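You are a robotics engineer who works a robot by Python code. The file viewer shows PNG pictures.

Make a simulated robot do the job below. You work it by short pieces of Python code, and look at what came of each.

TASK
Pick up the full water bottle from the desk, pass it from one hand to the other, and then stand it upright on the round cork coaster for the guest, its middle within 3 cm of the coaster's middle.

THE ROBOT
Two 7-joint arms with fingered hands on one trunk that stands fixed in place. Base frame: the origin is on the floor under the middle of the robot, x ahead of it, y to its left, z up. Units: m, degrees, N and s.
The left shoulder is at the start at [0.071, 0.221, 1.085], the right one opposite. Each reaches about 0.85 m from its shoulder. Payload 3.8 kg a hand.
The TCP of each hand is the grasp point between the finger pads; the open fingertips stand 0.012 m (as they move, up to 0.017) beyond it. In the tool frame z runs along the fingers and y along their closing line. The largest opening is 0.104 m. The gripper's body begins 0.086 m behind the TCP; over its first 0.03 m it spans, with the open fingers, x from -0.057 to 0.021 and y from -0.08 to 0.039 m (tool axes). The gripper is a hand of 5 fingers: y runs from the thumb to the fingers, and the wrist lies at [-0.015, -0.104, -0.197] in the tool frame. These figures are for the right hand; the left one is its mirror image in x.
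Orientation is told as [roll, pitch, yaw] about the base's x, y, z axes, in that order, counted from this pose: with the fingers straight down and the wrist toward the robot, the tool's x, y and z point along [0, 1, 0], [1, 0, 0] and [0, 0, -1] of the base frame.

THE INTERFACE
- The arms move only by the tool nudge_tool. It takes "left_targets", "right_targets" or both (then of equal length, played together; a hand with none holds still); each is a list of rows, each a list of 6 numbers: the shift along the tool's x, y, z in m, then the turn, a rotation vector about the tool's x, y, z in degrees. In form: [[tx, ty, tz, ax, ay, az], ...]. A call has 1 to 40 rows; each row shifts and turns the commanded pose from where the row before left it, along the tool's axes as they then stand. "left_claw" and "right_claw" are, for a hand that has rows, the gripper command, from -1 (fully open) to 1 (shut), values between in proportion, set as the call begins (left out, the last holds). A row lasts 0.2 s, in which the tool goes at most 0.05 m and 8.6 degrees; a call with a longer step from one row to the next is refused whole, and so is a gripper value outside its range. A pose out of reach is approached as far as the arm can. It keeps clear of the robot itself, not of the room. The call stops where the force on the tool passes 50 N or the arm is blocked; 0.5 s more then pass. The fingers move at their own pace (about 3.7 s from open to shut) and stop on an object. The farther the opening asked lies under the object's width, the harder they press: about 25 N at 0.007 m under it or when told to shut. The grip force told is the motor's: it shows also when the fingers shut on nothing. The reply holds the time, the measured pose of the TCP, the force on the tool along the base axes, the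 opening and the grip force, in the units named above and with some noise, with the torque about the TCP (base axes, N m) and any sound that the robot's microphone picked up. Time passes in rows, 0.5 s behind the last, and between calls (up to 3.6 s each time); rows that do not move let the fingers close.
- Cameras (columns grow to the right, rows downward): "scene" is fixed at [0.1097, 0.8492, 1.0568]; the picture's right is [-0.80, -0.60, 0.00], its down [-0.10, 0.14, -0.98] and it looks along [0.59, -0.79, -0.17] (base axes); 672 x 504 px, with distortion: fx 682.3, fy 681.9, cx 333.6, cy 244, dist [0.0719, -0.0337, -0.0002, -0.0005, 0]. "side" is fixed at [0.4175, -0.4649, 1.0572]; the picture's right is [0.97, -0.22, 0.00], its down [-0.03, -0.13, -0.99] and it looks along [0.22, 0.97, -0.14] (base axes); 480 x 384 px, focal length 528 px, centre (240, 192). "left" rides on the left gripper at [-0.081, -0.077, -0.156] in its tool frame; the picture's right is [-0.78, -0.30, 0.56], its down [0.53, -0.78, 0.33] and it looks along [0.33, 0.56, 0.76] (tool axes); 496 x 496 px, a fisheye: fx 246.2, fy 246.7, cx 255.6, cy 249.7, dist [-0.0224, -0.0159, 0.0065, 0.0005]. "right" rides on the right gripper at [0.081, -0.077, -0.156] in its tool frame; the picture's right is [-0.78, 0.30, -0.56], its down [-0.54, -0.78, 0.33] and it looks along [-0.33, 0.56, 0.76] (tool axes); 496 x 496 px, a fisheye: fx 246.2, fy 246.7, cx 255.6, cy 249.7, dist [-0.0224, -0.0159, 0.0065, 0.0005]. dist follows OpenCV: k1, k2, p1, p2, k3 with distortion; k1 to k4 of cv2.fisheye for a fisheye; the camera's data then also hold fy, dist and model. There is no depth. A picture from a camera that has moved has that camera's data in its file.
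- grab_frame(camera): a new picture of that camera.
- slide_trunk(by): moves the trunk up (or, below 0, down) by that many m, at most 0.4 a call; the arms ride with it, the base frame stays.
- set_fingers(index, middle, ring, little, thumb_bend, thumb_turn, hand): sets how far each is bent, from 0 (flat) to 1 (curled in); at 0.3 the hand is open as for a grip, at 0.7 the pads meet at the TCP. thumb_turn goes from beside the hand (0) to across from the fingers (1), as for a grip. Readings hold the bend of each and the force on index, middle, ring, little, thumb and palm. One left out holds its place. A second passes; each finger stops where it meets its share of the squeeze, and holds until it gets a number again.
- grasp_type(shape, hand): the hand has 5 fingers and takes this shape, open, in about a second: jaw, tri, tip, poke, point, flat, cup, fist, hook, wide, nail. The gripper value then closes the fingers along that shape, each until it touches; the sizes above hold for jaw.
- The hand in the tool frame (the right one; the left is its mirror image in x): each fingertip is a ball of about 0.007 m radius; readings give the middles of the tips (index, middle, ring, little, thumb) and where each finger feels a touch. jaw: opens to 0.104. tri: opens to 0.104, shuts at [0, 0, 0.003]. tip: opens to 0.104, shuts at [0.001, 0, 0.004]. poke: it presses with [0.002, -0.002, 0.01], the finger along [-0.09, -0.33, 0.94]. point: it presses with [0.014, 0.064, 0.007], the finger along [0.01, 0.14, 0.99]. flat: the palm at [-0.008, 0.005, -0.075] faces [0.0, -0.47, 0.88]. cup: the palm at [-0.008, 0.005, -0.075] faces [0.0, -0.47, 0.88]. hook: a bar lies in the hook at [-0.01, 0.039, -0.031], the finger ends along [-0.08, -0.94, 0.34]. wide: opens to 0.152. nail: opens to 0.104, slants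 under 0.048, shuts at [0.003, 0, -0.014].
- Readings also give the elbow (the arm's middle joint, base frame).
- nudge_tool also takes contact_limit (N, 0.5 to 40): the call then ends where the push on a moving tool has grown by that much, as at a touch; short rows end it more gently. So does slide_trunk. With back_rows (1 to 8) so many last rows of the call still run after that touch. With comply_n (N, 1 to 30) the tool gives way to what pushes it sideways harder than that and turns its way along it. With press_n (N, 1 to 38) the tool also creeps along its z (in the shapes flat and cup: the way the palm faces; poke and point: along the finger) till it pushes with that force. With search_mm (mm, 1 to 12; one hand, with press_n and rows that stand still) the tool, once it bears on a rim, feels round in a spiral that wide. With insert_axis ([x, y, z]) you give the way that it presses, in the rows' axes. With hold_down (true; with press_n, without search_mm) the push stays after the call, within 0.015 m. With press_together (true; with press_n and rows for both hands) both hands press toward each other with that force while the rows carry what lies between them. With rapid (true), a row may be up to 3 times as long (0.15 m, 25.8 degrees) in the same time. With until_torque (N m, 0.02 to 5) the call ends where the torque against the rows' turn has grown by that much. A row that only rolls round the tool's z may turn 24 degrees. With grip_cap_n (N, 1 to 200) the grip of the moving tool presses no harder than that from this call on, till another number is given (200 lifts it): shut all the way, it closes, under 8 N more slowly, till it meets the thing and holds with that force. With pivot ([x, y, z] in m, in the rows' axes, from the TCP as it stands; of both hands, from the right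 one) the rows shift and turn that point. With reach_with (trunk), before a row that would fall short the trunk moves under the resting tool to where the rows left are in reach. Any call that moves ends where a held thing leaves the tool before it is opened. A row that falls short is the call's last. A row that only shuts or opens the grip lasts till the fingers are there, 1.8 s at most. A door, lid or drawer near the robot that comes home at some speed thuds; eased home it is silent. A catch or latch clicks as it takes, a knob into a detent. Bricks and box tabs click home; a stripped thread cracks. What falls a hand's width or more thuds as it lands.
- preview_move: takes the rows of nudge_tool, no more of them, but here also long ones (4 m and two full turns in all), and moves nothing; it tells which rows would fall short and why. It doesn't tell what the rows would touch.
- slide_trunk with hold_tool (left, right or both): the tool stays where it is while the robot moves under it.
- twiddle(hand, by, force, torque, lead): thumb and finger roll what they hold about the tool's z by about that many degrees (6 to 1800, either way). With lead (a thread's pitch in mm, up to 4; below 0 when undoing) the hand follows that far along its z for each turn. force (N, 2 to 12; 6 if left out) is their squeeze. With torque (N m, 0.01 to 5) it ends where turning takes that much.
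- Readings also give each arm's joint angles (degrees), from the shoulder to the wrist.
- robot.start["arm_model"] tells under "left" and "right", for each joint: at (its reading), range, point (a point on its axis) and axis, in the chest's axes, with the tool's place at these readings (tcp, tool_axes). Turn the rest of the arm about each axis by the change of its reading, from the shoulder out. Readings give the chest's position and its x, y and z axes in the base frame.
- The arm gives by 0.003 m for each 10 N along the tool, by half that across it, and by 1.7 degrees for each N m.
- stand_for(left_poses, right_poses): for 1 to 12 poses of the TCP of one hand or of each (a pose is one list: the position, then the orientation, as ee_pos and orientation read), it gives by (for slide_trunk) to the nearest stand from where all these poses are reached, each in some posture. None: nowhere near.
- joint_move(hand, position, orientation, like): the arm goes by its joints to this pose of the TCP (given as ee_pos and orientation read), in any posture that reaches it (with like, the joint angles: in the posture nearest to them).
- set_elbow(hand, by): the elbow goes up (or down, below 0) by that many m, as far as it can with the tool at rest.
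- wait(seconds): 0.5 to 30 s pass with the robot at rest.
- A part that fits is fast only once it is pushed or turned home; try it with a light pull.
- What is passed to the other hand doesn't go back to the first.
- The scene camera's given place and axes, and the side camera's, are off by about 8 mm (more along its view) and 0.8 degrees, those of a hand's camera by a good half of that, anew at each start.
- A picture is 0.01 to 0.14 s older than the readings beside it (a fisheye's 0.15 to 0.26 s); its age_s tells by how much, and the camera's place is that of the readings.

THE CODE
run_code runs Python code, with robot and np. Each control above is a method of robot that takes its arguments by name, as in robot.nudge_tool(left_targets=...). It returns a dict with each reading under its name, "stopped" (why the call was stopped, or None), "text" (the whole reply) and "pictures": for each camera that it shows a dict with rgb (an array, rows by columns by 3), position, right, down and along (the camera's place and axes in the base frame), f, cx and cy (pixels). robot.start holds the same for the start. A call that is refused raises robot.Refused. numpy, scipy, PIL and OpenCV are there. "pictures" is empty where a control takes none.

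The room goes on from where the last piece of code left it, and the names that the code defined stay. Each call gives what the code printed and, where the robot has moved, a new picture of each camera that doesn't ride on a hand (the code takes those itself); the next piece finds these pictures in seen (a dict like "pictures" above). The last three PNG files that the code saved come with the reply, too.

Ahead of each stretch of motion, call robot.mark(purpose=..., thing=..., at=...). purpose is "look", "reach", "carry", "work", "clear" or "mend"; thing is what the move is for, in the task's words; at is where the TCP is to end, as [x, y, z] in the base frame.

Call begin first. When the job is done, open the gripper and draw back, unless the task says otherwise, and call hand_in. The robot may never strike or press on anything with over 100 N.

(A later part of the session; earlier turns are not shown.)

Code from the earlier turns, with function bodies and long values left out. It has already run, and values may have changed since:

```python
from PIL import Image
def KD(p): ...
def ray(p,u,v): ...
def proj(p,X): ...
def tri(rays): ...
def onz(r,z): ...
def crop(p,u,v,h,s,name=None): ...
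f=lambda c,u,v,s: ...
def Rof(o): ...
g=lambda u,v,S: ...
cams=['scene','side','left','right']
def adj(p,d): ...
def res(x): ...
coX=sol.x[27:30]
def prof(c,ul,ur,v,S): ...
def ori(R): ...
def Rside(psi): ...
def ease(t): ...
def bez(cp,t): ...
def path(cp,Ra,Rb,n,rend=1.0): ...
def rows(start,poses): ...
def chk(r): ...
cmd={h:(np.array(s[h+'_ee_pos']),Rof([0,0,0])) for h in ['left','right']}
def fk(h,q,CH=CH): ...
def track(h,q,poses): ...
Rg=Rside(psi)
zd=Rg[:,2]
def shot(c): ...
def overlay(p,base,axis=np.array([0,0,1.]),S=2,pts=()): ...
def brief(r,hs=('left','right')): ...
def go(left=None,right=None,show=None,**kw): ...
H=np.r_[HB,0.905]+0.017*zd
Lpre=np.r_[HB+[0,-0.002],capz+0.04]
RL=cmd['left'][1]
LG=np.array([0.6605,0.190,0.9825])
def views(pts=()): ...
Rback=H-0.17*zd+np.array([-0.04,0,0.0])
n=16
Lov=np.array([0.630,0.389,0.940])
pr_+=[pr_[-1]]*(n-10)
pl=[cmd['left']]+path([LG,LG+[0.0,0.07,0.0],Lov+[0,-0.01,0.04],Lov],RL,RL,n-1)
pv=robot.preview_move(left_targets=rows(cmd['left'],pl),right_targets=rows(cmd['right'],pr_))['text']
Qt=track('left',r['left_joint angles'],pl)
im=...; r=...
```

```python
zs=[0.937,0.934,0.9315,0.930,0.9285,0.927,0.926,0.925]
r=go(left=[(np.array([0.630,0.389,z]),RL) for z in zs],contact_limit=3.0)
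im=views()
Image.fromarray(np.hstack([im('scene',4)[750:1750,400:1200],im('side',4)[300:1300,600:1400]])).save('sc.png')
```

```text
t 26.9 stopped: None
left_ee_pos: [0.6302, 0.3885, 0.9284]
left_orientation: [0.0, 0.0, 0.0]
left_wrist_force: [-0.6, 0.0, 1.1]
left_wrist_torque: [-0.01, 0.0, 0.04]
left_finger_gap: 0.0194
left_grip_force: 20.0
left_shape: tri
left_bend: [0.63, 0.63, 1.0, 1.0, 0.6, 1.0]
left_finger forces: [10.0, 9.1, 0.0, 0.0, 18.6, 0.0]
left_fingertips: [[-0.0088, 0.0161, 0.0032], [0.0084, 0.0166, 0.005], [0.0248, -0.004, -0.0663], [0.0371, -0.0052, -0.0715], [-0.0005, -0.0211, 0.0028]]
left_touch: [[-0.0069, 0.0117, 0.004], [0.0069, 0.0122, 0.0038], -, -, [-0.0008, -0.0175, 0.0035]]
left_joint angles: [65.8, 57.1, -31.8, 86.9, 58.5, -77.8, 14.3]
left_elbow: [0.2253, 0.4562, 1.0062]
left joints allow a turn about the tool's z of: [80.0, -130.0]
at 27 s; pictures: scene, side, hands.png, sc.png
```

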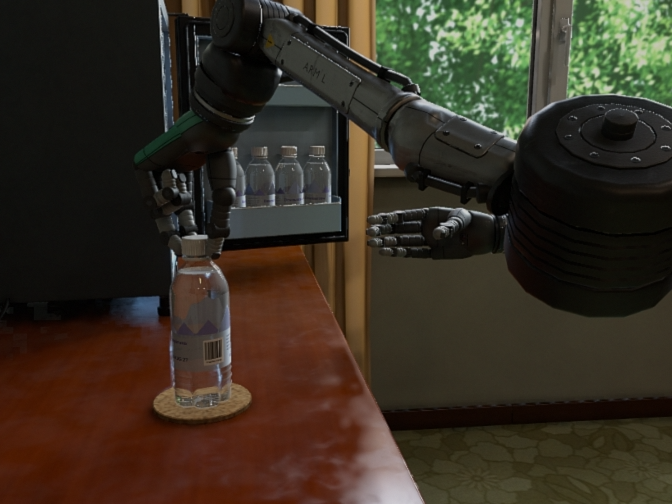

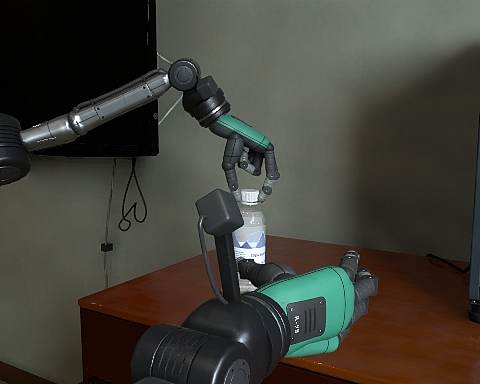

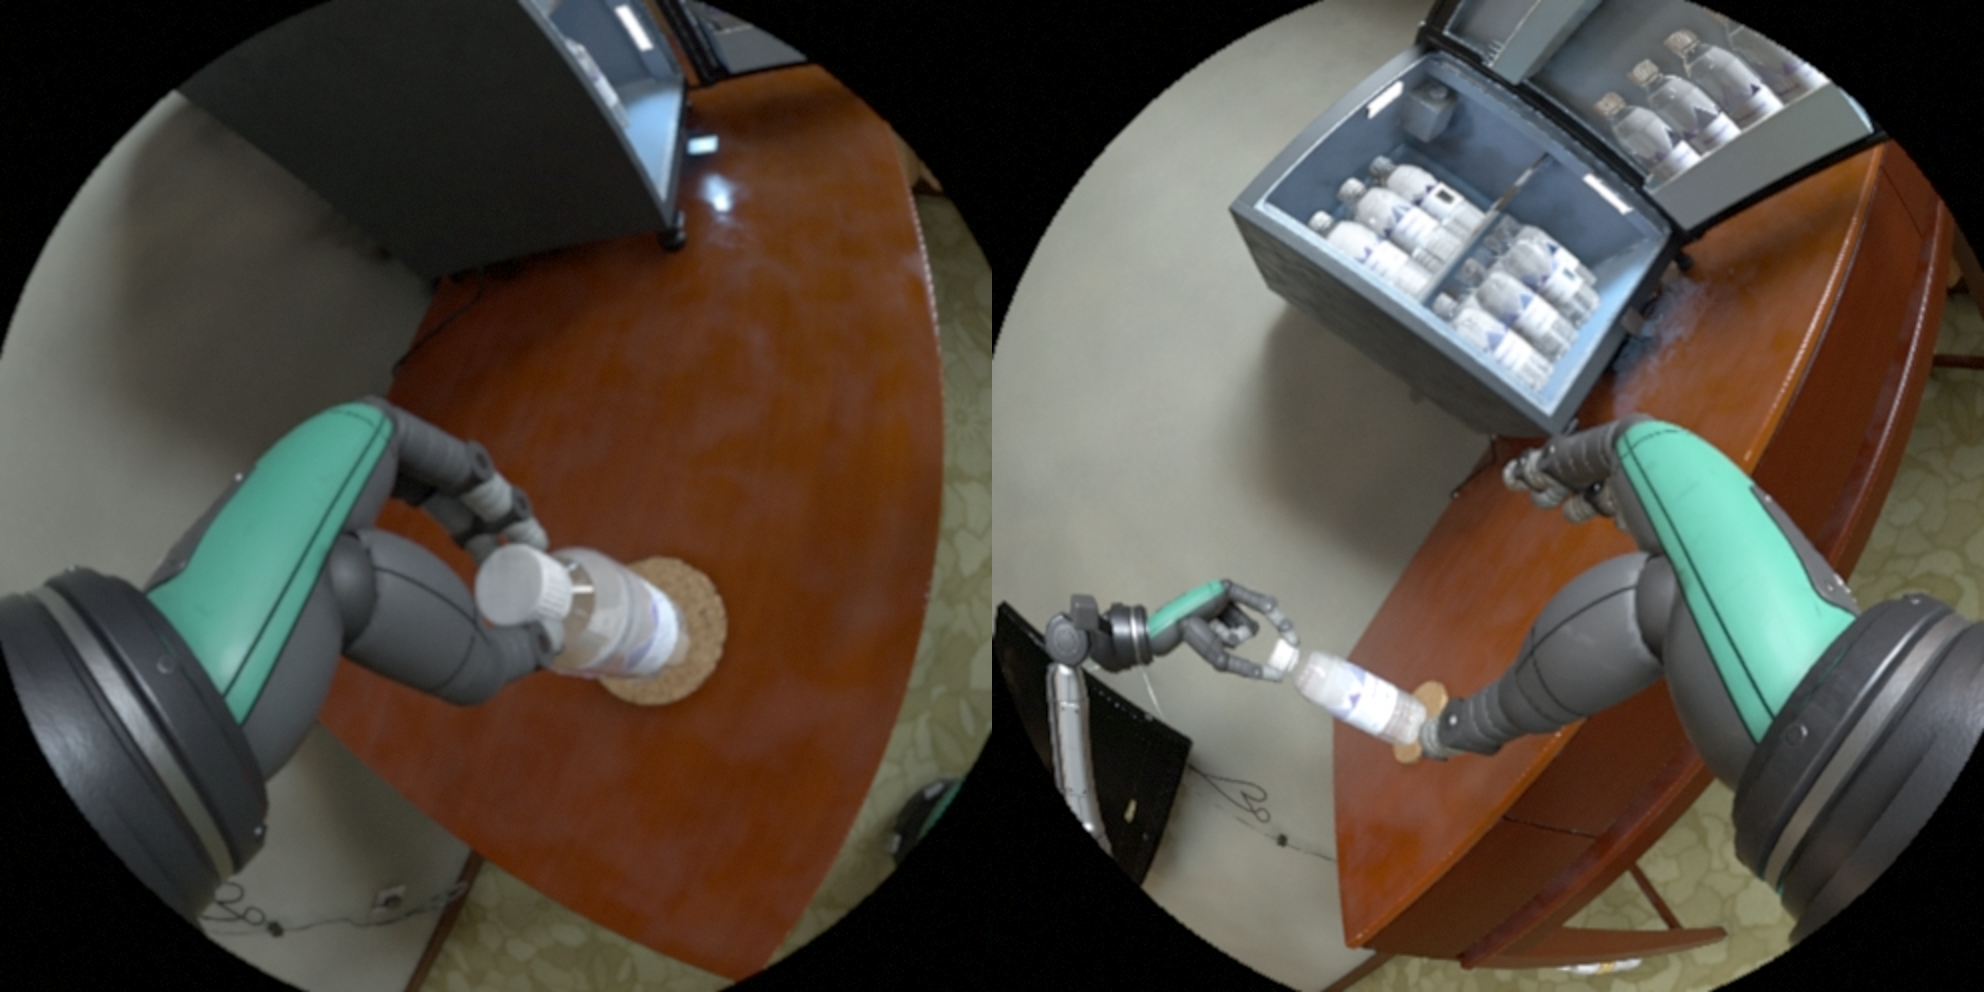

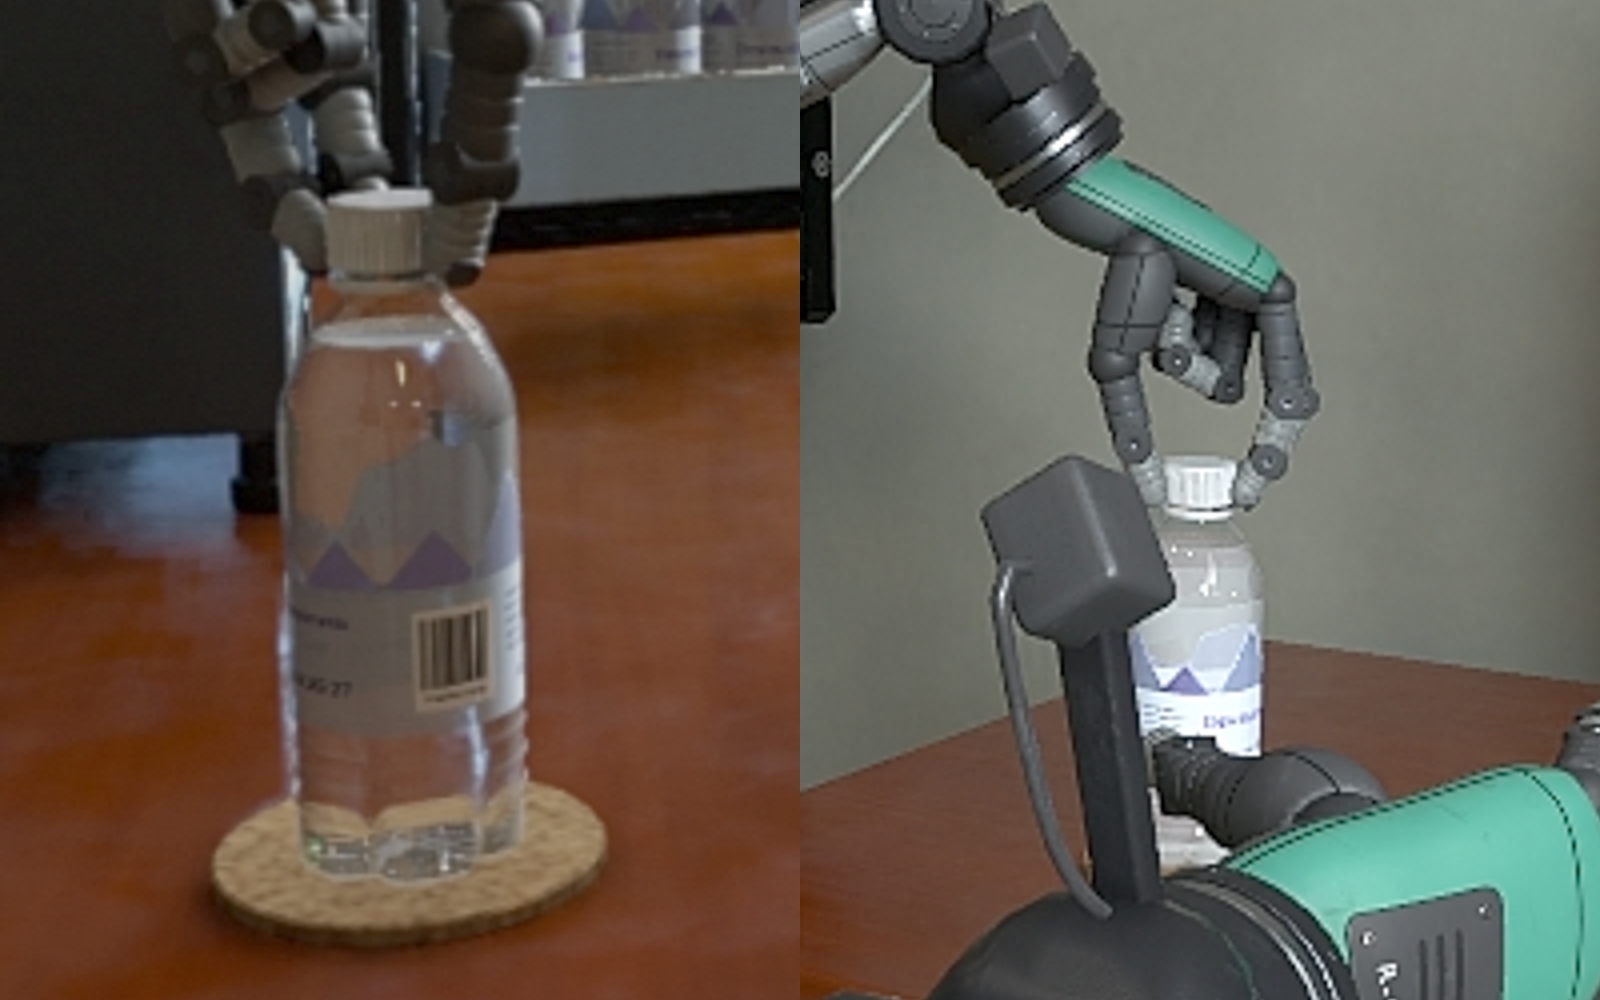

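```python
Lend=np.array([0.53,0.41,1.05]);p=cmd['left'][0]
pl=path([p,p+[0,0,0.07],p+[-0.01,0,0.11],Lend],RL,RL,10)
pv=robot.preview_move(left_targets=rows(cmd['left'],pl))['text'];print(pv)
robot.mark(purpose='clear',thing='full water bottle on the round cork coaster',at=[float(v) for v in Lend])
r=go(left=[cmd['left']],left_claw=-0.5)
if pv.startswith('every row') and r['left_finger_gap']>0.05 and max(r['left_finger forces'])<1:
    r=go(left=pl,left_claw=-1)
im=views()
Image.fromarray(np.hstack([im('scene',4)[750:1750,400:1200],im('side',4)[300:1300,600:1400]])).save('sc.png')
```

```text
every row is in reach
left fingertips at the last pose, as now bent (base frame): [[0.546, 0.401, 1.047], [0.546, 0.419, 1.046], [0.526, 0.435, 1.116], [0.525, 0.447, 1.121], [0.509, 0.409, 1.048]]
t 29.2 stopped: None
left_ee_pos: [0.6298, 0.3891, 0.9253]
left_orientation: [0.0, 0.2, 0.0]
left_wrist_force: [1.1, -0.4, -0.8]
left_mean force: [-0.09, 0.0, 0.33]
left_wrist_torque: [0.01, 0.0, 0.01]
left_finger_gap: 0.0774
left_grip_force: 0.1
left_shape: tri
left_bend: [0.4, 0.4, 0.95, 0.96, 0.4, 0.99]
left_finger forces: [0.0, 0.0, 0.1, 0.0, 0.0, 0.1]
left_fingertips: [[-0.0093, 0.046, 0.0045], [0.0093, 0.0456, 0.004], [0.0251, -0.0066, -0.0553], [0.0362, -0.0075, -0.0624], [0.0001, -0.0469, 0.0032]]
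left_joint angles: [65.6, 57.1, -31.9, 86.9, 58.5, -77.6, 14.3]
left_elbow: [0.2202, 0.4569, 1.0022]
left joints allow a turn about the tool's z of: [80.0, -130.0]
t 31.6 stopped: None
left_ee_pos: [0.5305, 0.4104, 1.0507]
left_orientation: [0.0, 0.1, 0.0]
left_wrist_force: [-0.7, 0.3, -0.6]
left_wrist_torque: [0.02, -0.03, 0.01]
left_finger_gap: 0.0987
left_grip_force: 0.1
left_shape: tri
left_bend: [0.3, 0.3, 0.95, 0.96, 0.33, 0.97]
left_finger forces: [0.0, 0.0, 0.0, 0.1, 0.0, 0.0]
left_fingertips: [[-0.0096, 0.0587, 0.0026], [0.0089, 0.0589, 0.0038], [0.0251, -0.0066, -0.0553], [0.0362, -0.0075, -0.0624], [0.0001, -0.0589, 0.0019]]
left_joint angles: [68.5, 72.1, -21.5, 101.3, 73.1, -91.9, 17.3]
left_elbow: [0.17, 0.4953, 1.0558]
left joints allow a turn about the tool's z of: [90.0, -130.0]
at 32 s; pictures: scene, side, hands.png, sc.png
```

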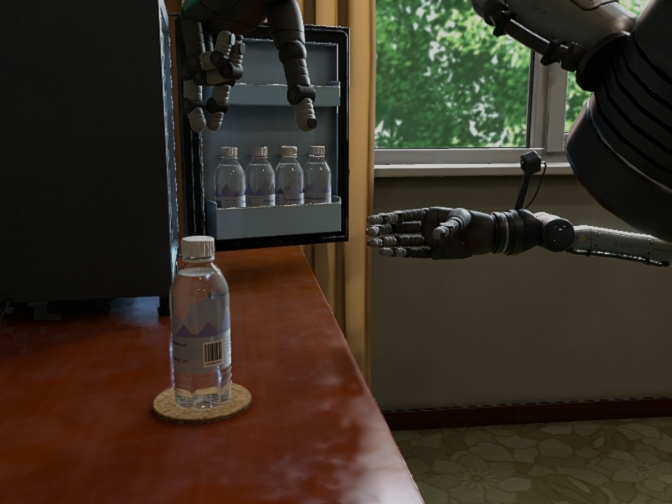

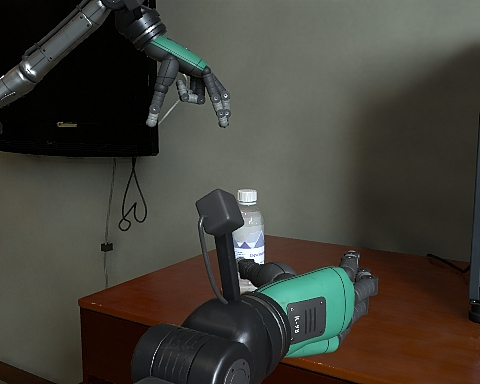

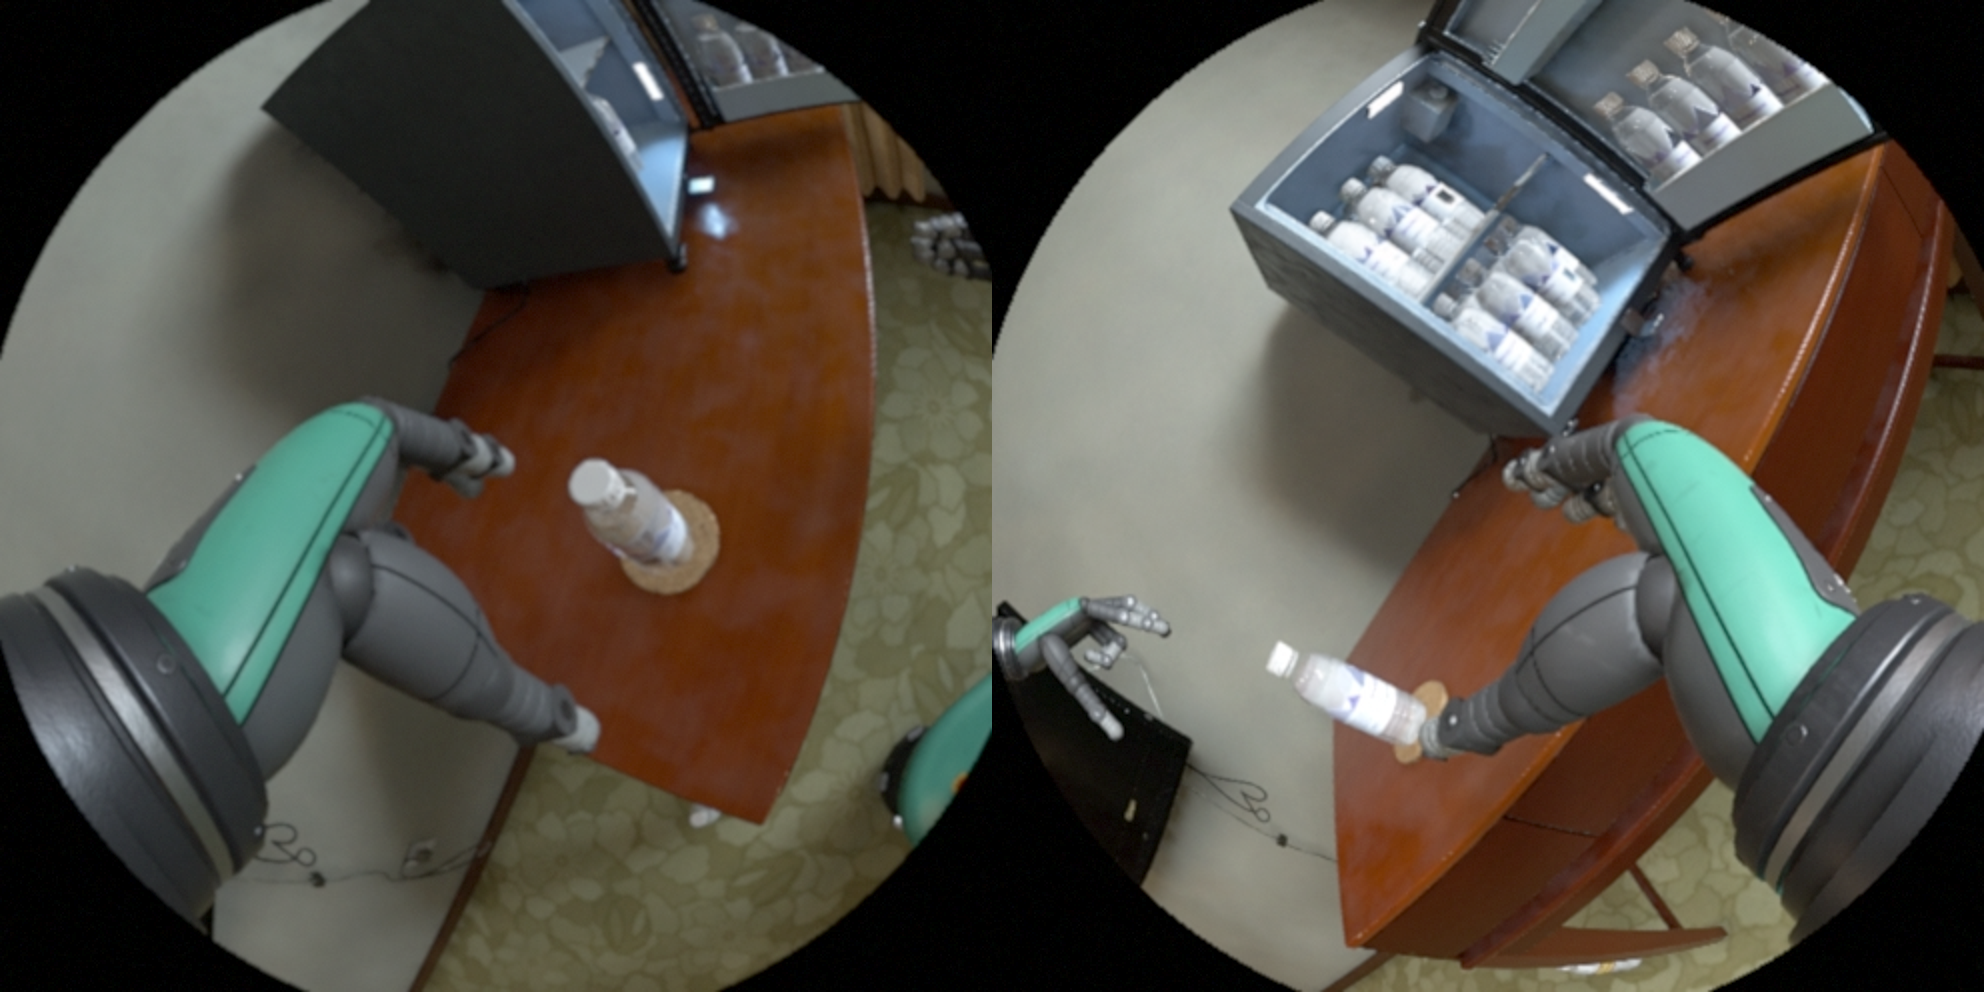

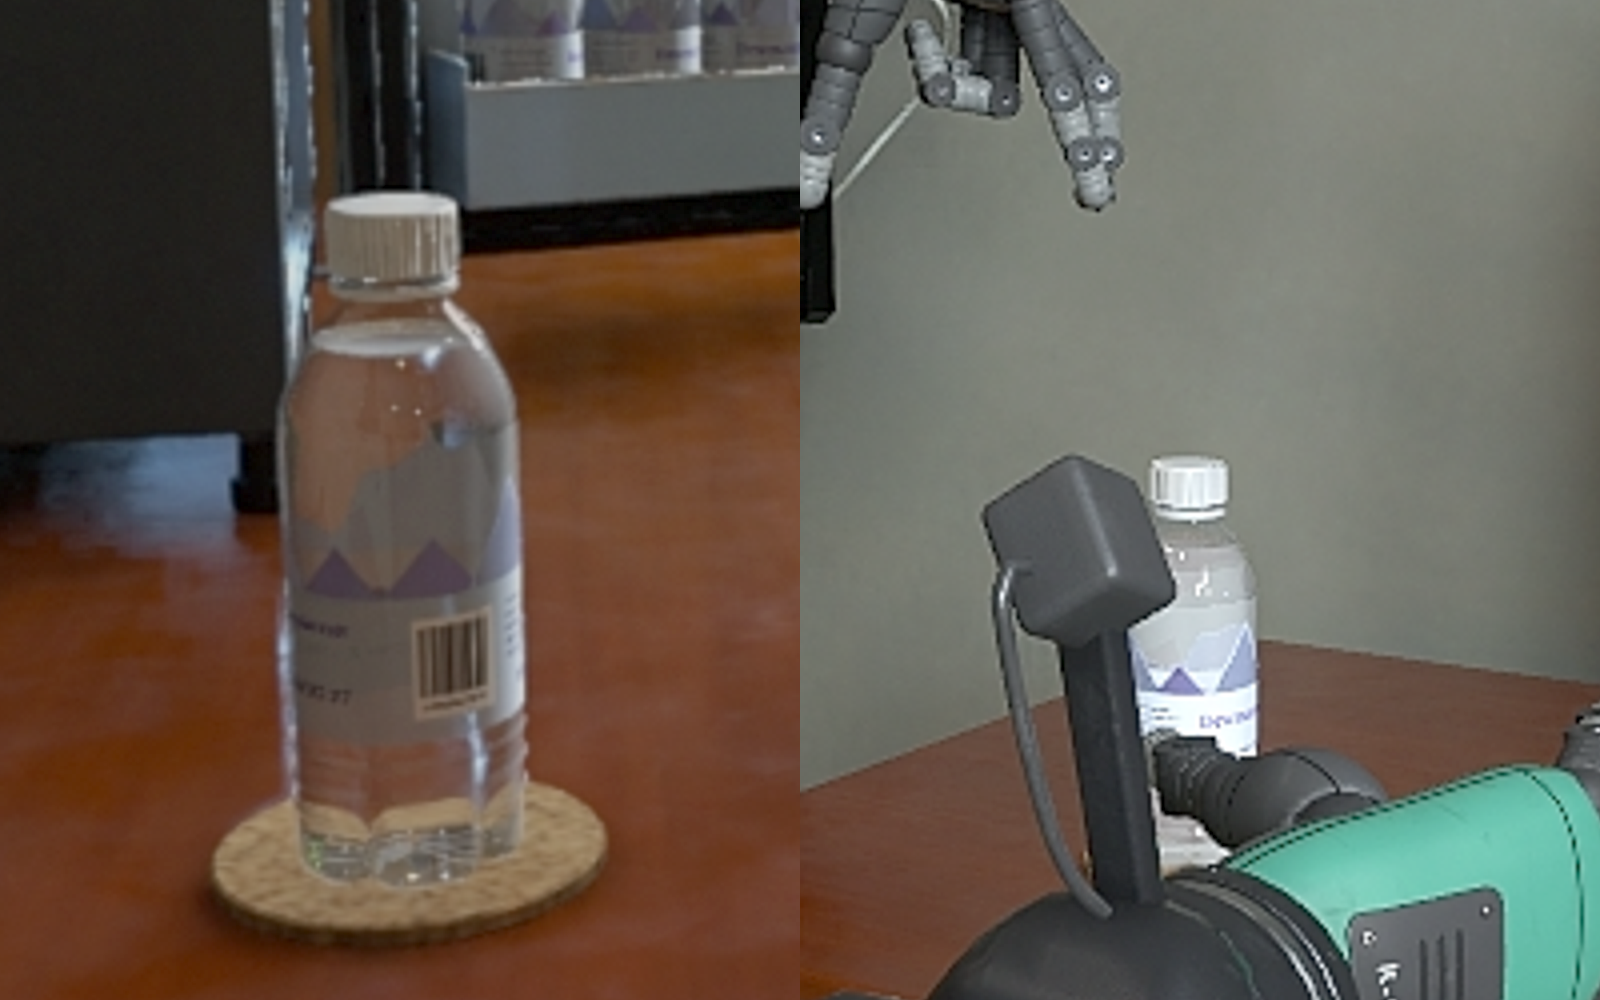

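```python
Q={c:shot(c) for c in cams}
X,e=tri([ray(Q['scene'],*g(400+392,750+204,4)),ray(Q['side'],*g(600+389,300+463,4)),ray(Q['left'],*g(592,482,2))])
print(X,e,'coaster',coX,'offset',np.linalg.norm((X-coX)[:2]))
print('coaster now',onz(ray(Q['scene'],*g(400+410,750+851,4)),coX[2]))
```

```text
[0.6255 0.3936 0.936 ] [0.0007, 0.0008, 0.0008] coaster [0.6307 0.3894 0.7642] offset 0.006621263351131877
coaster now [0.6307 0.3898 0.7642]
at 32 s; pictures: none, as the robot has not moved
```

Request:
hand_in()

```text
Handed in.
```

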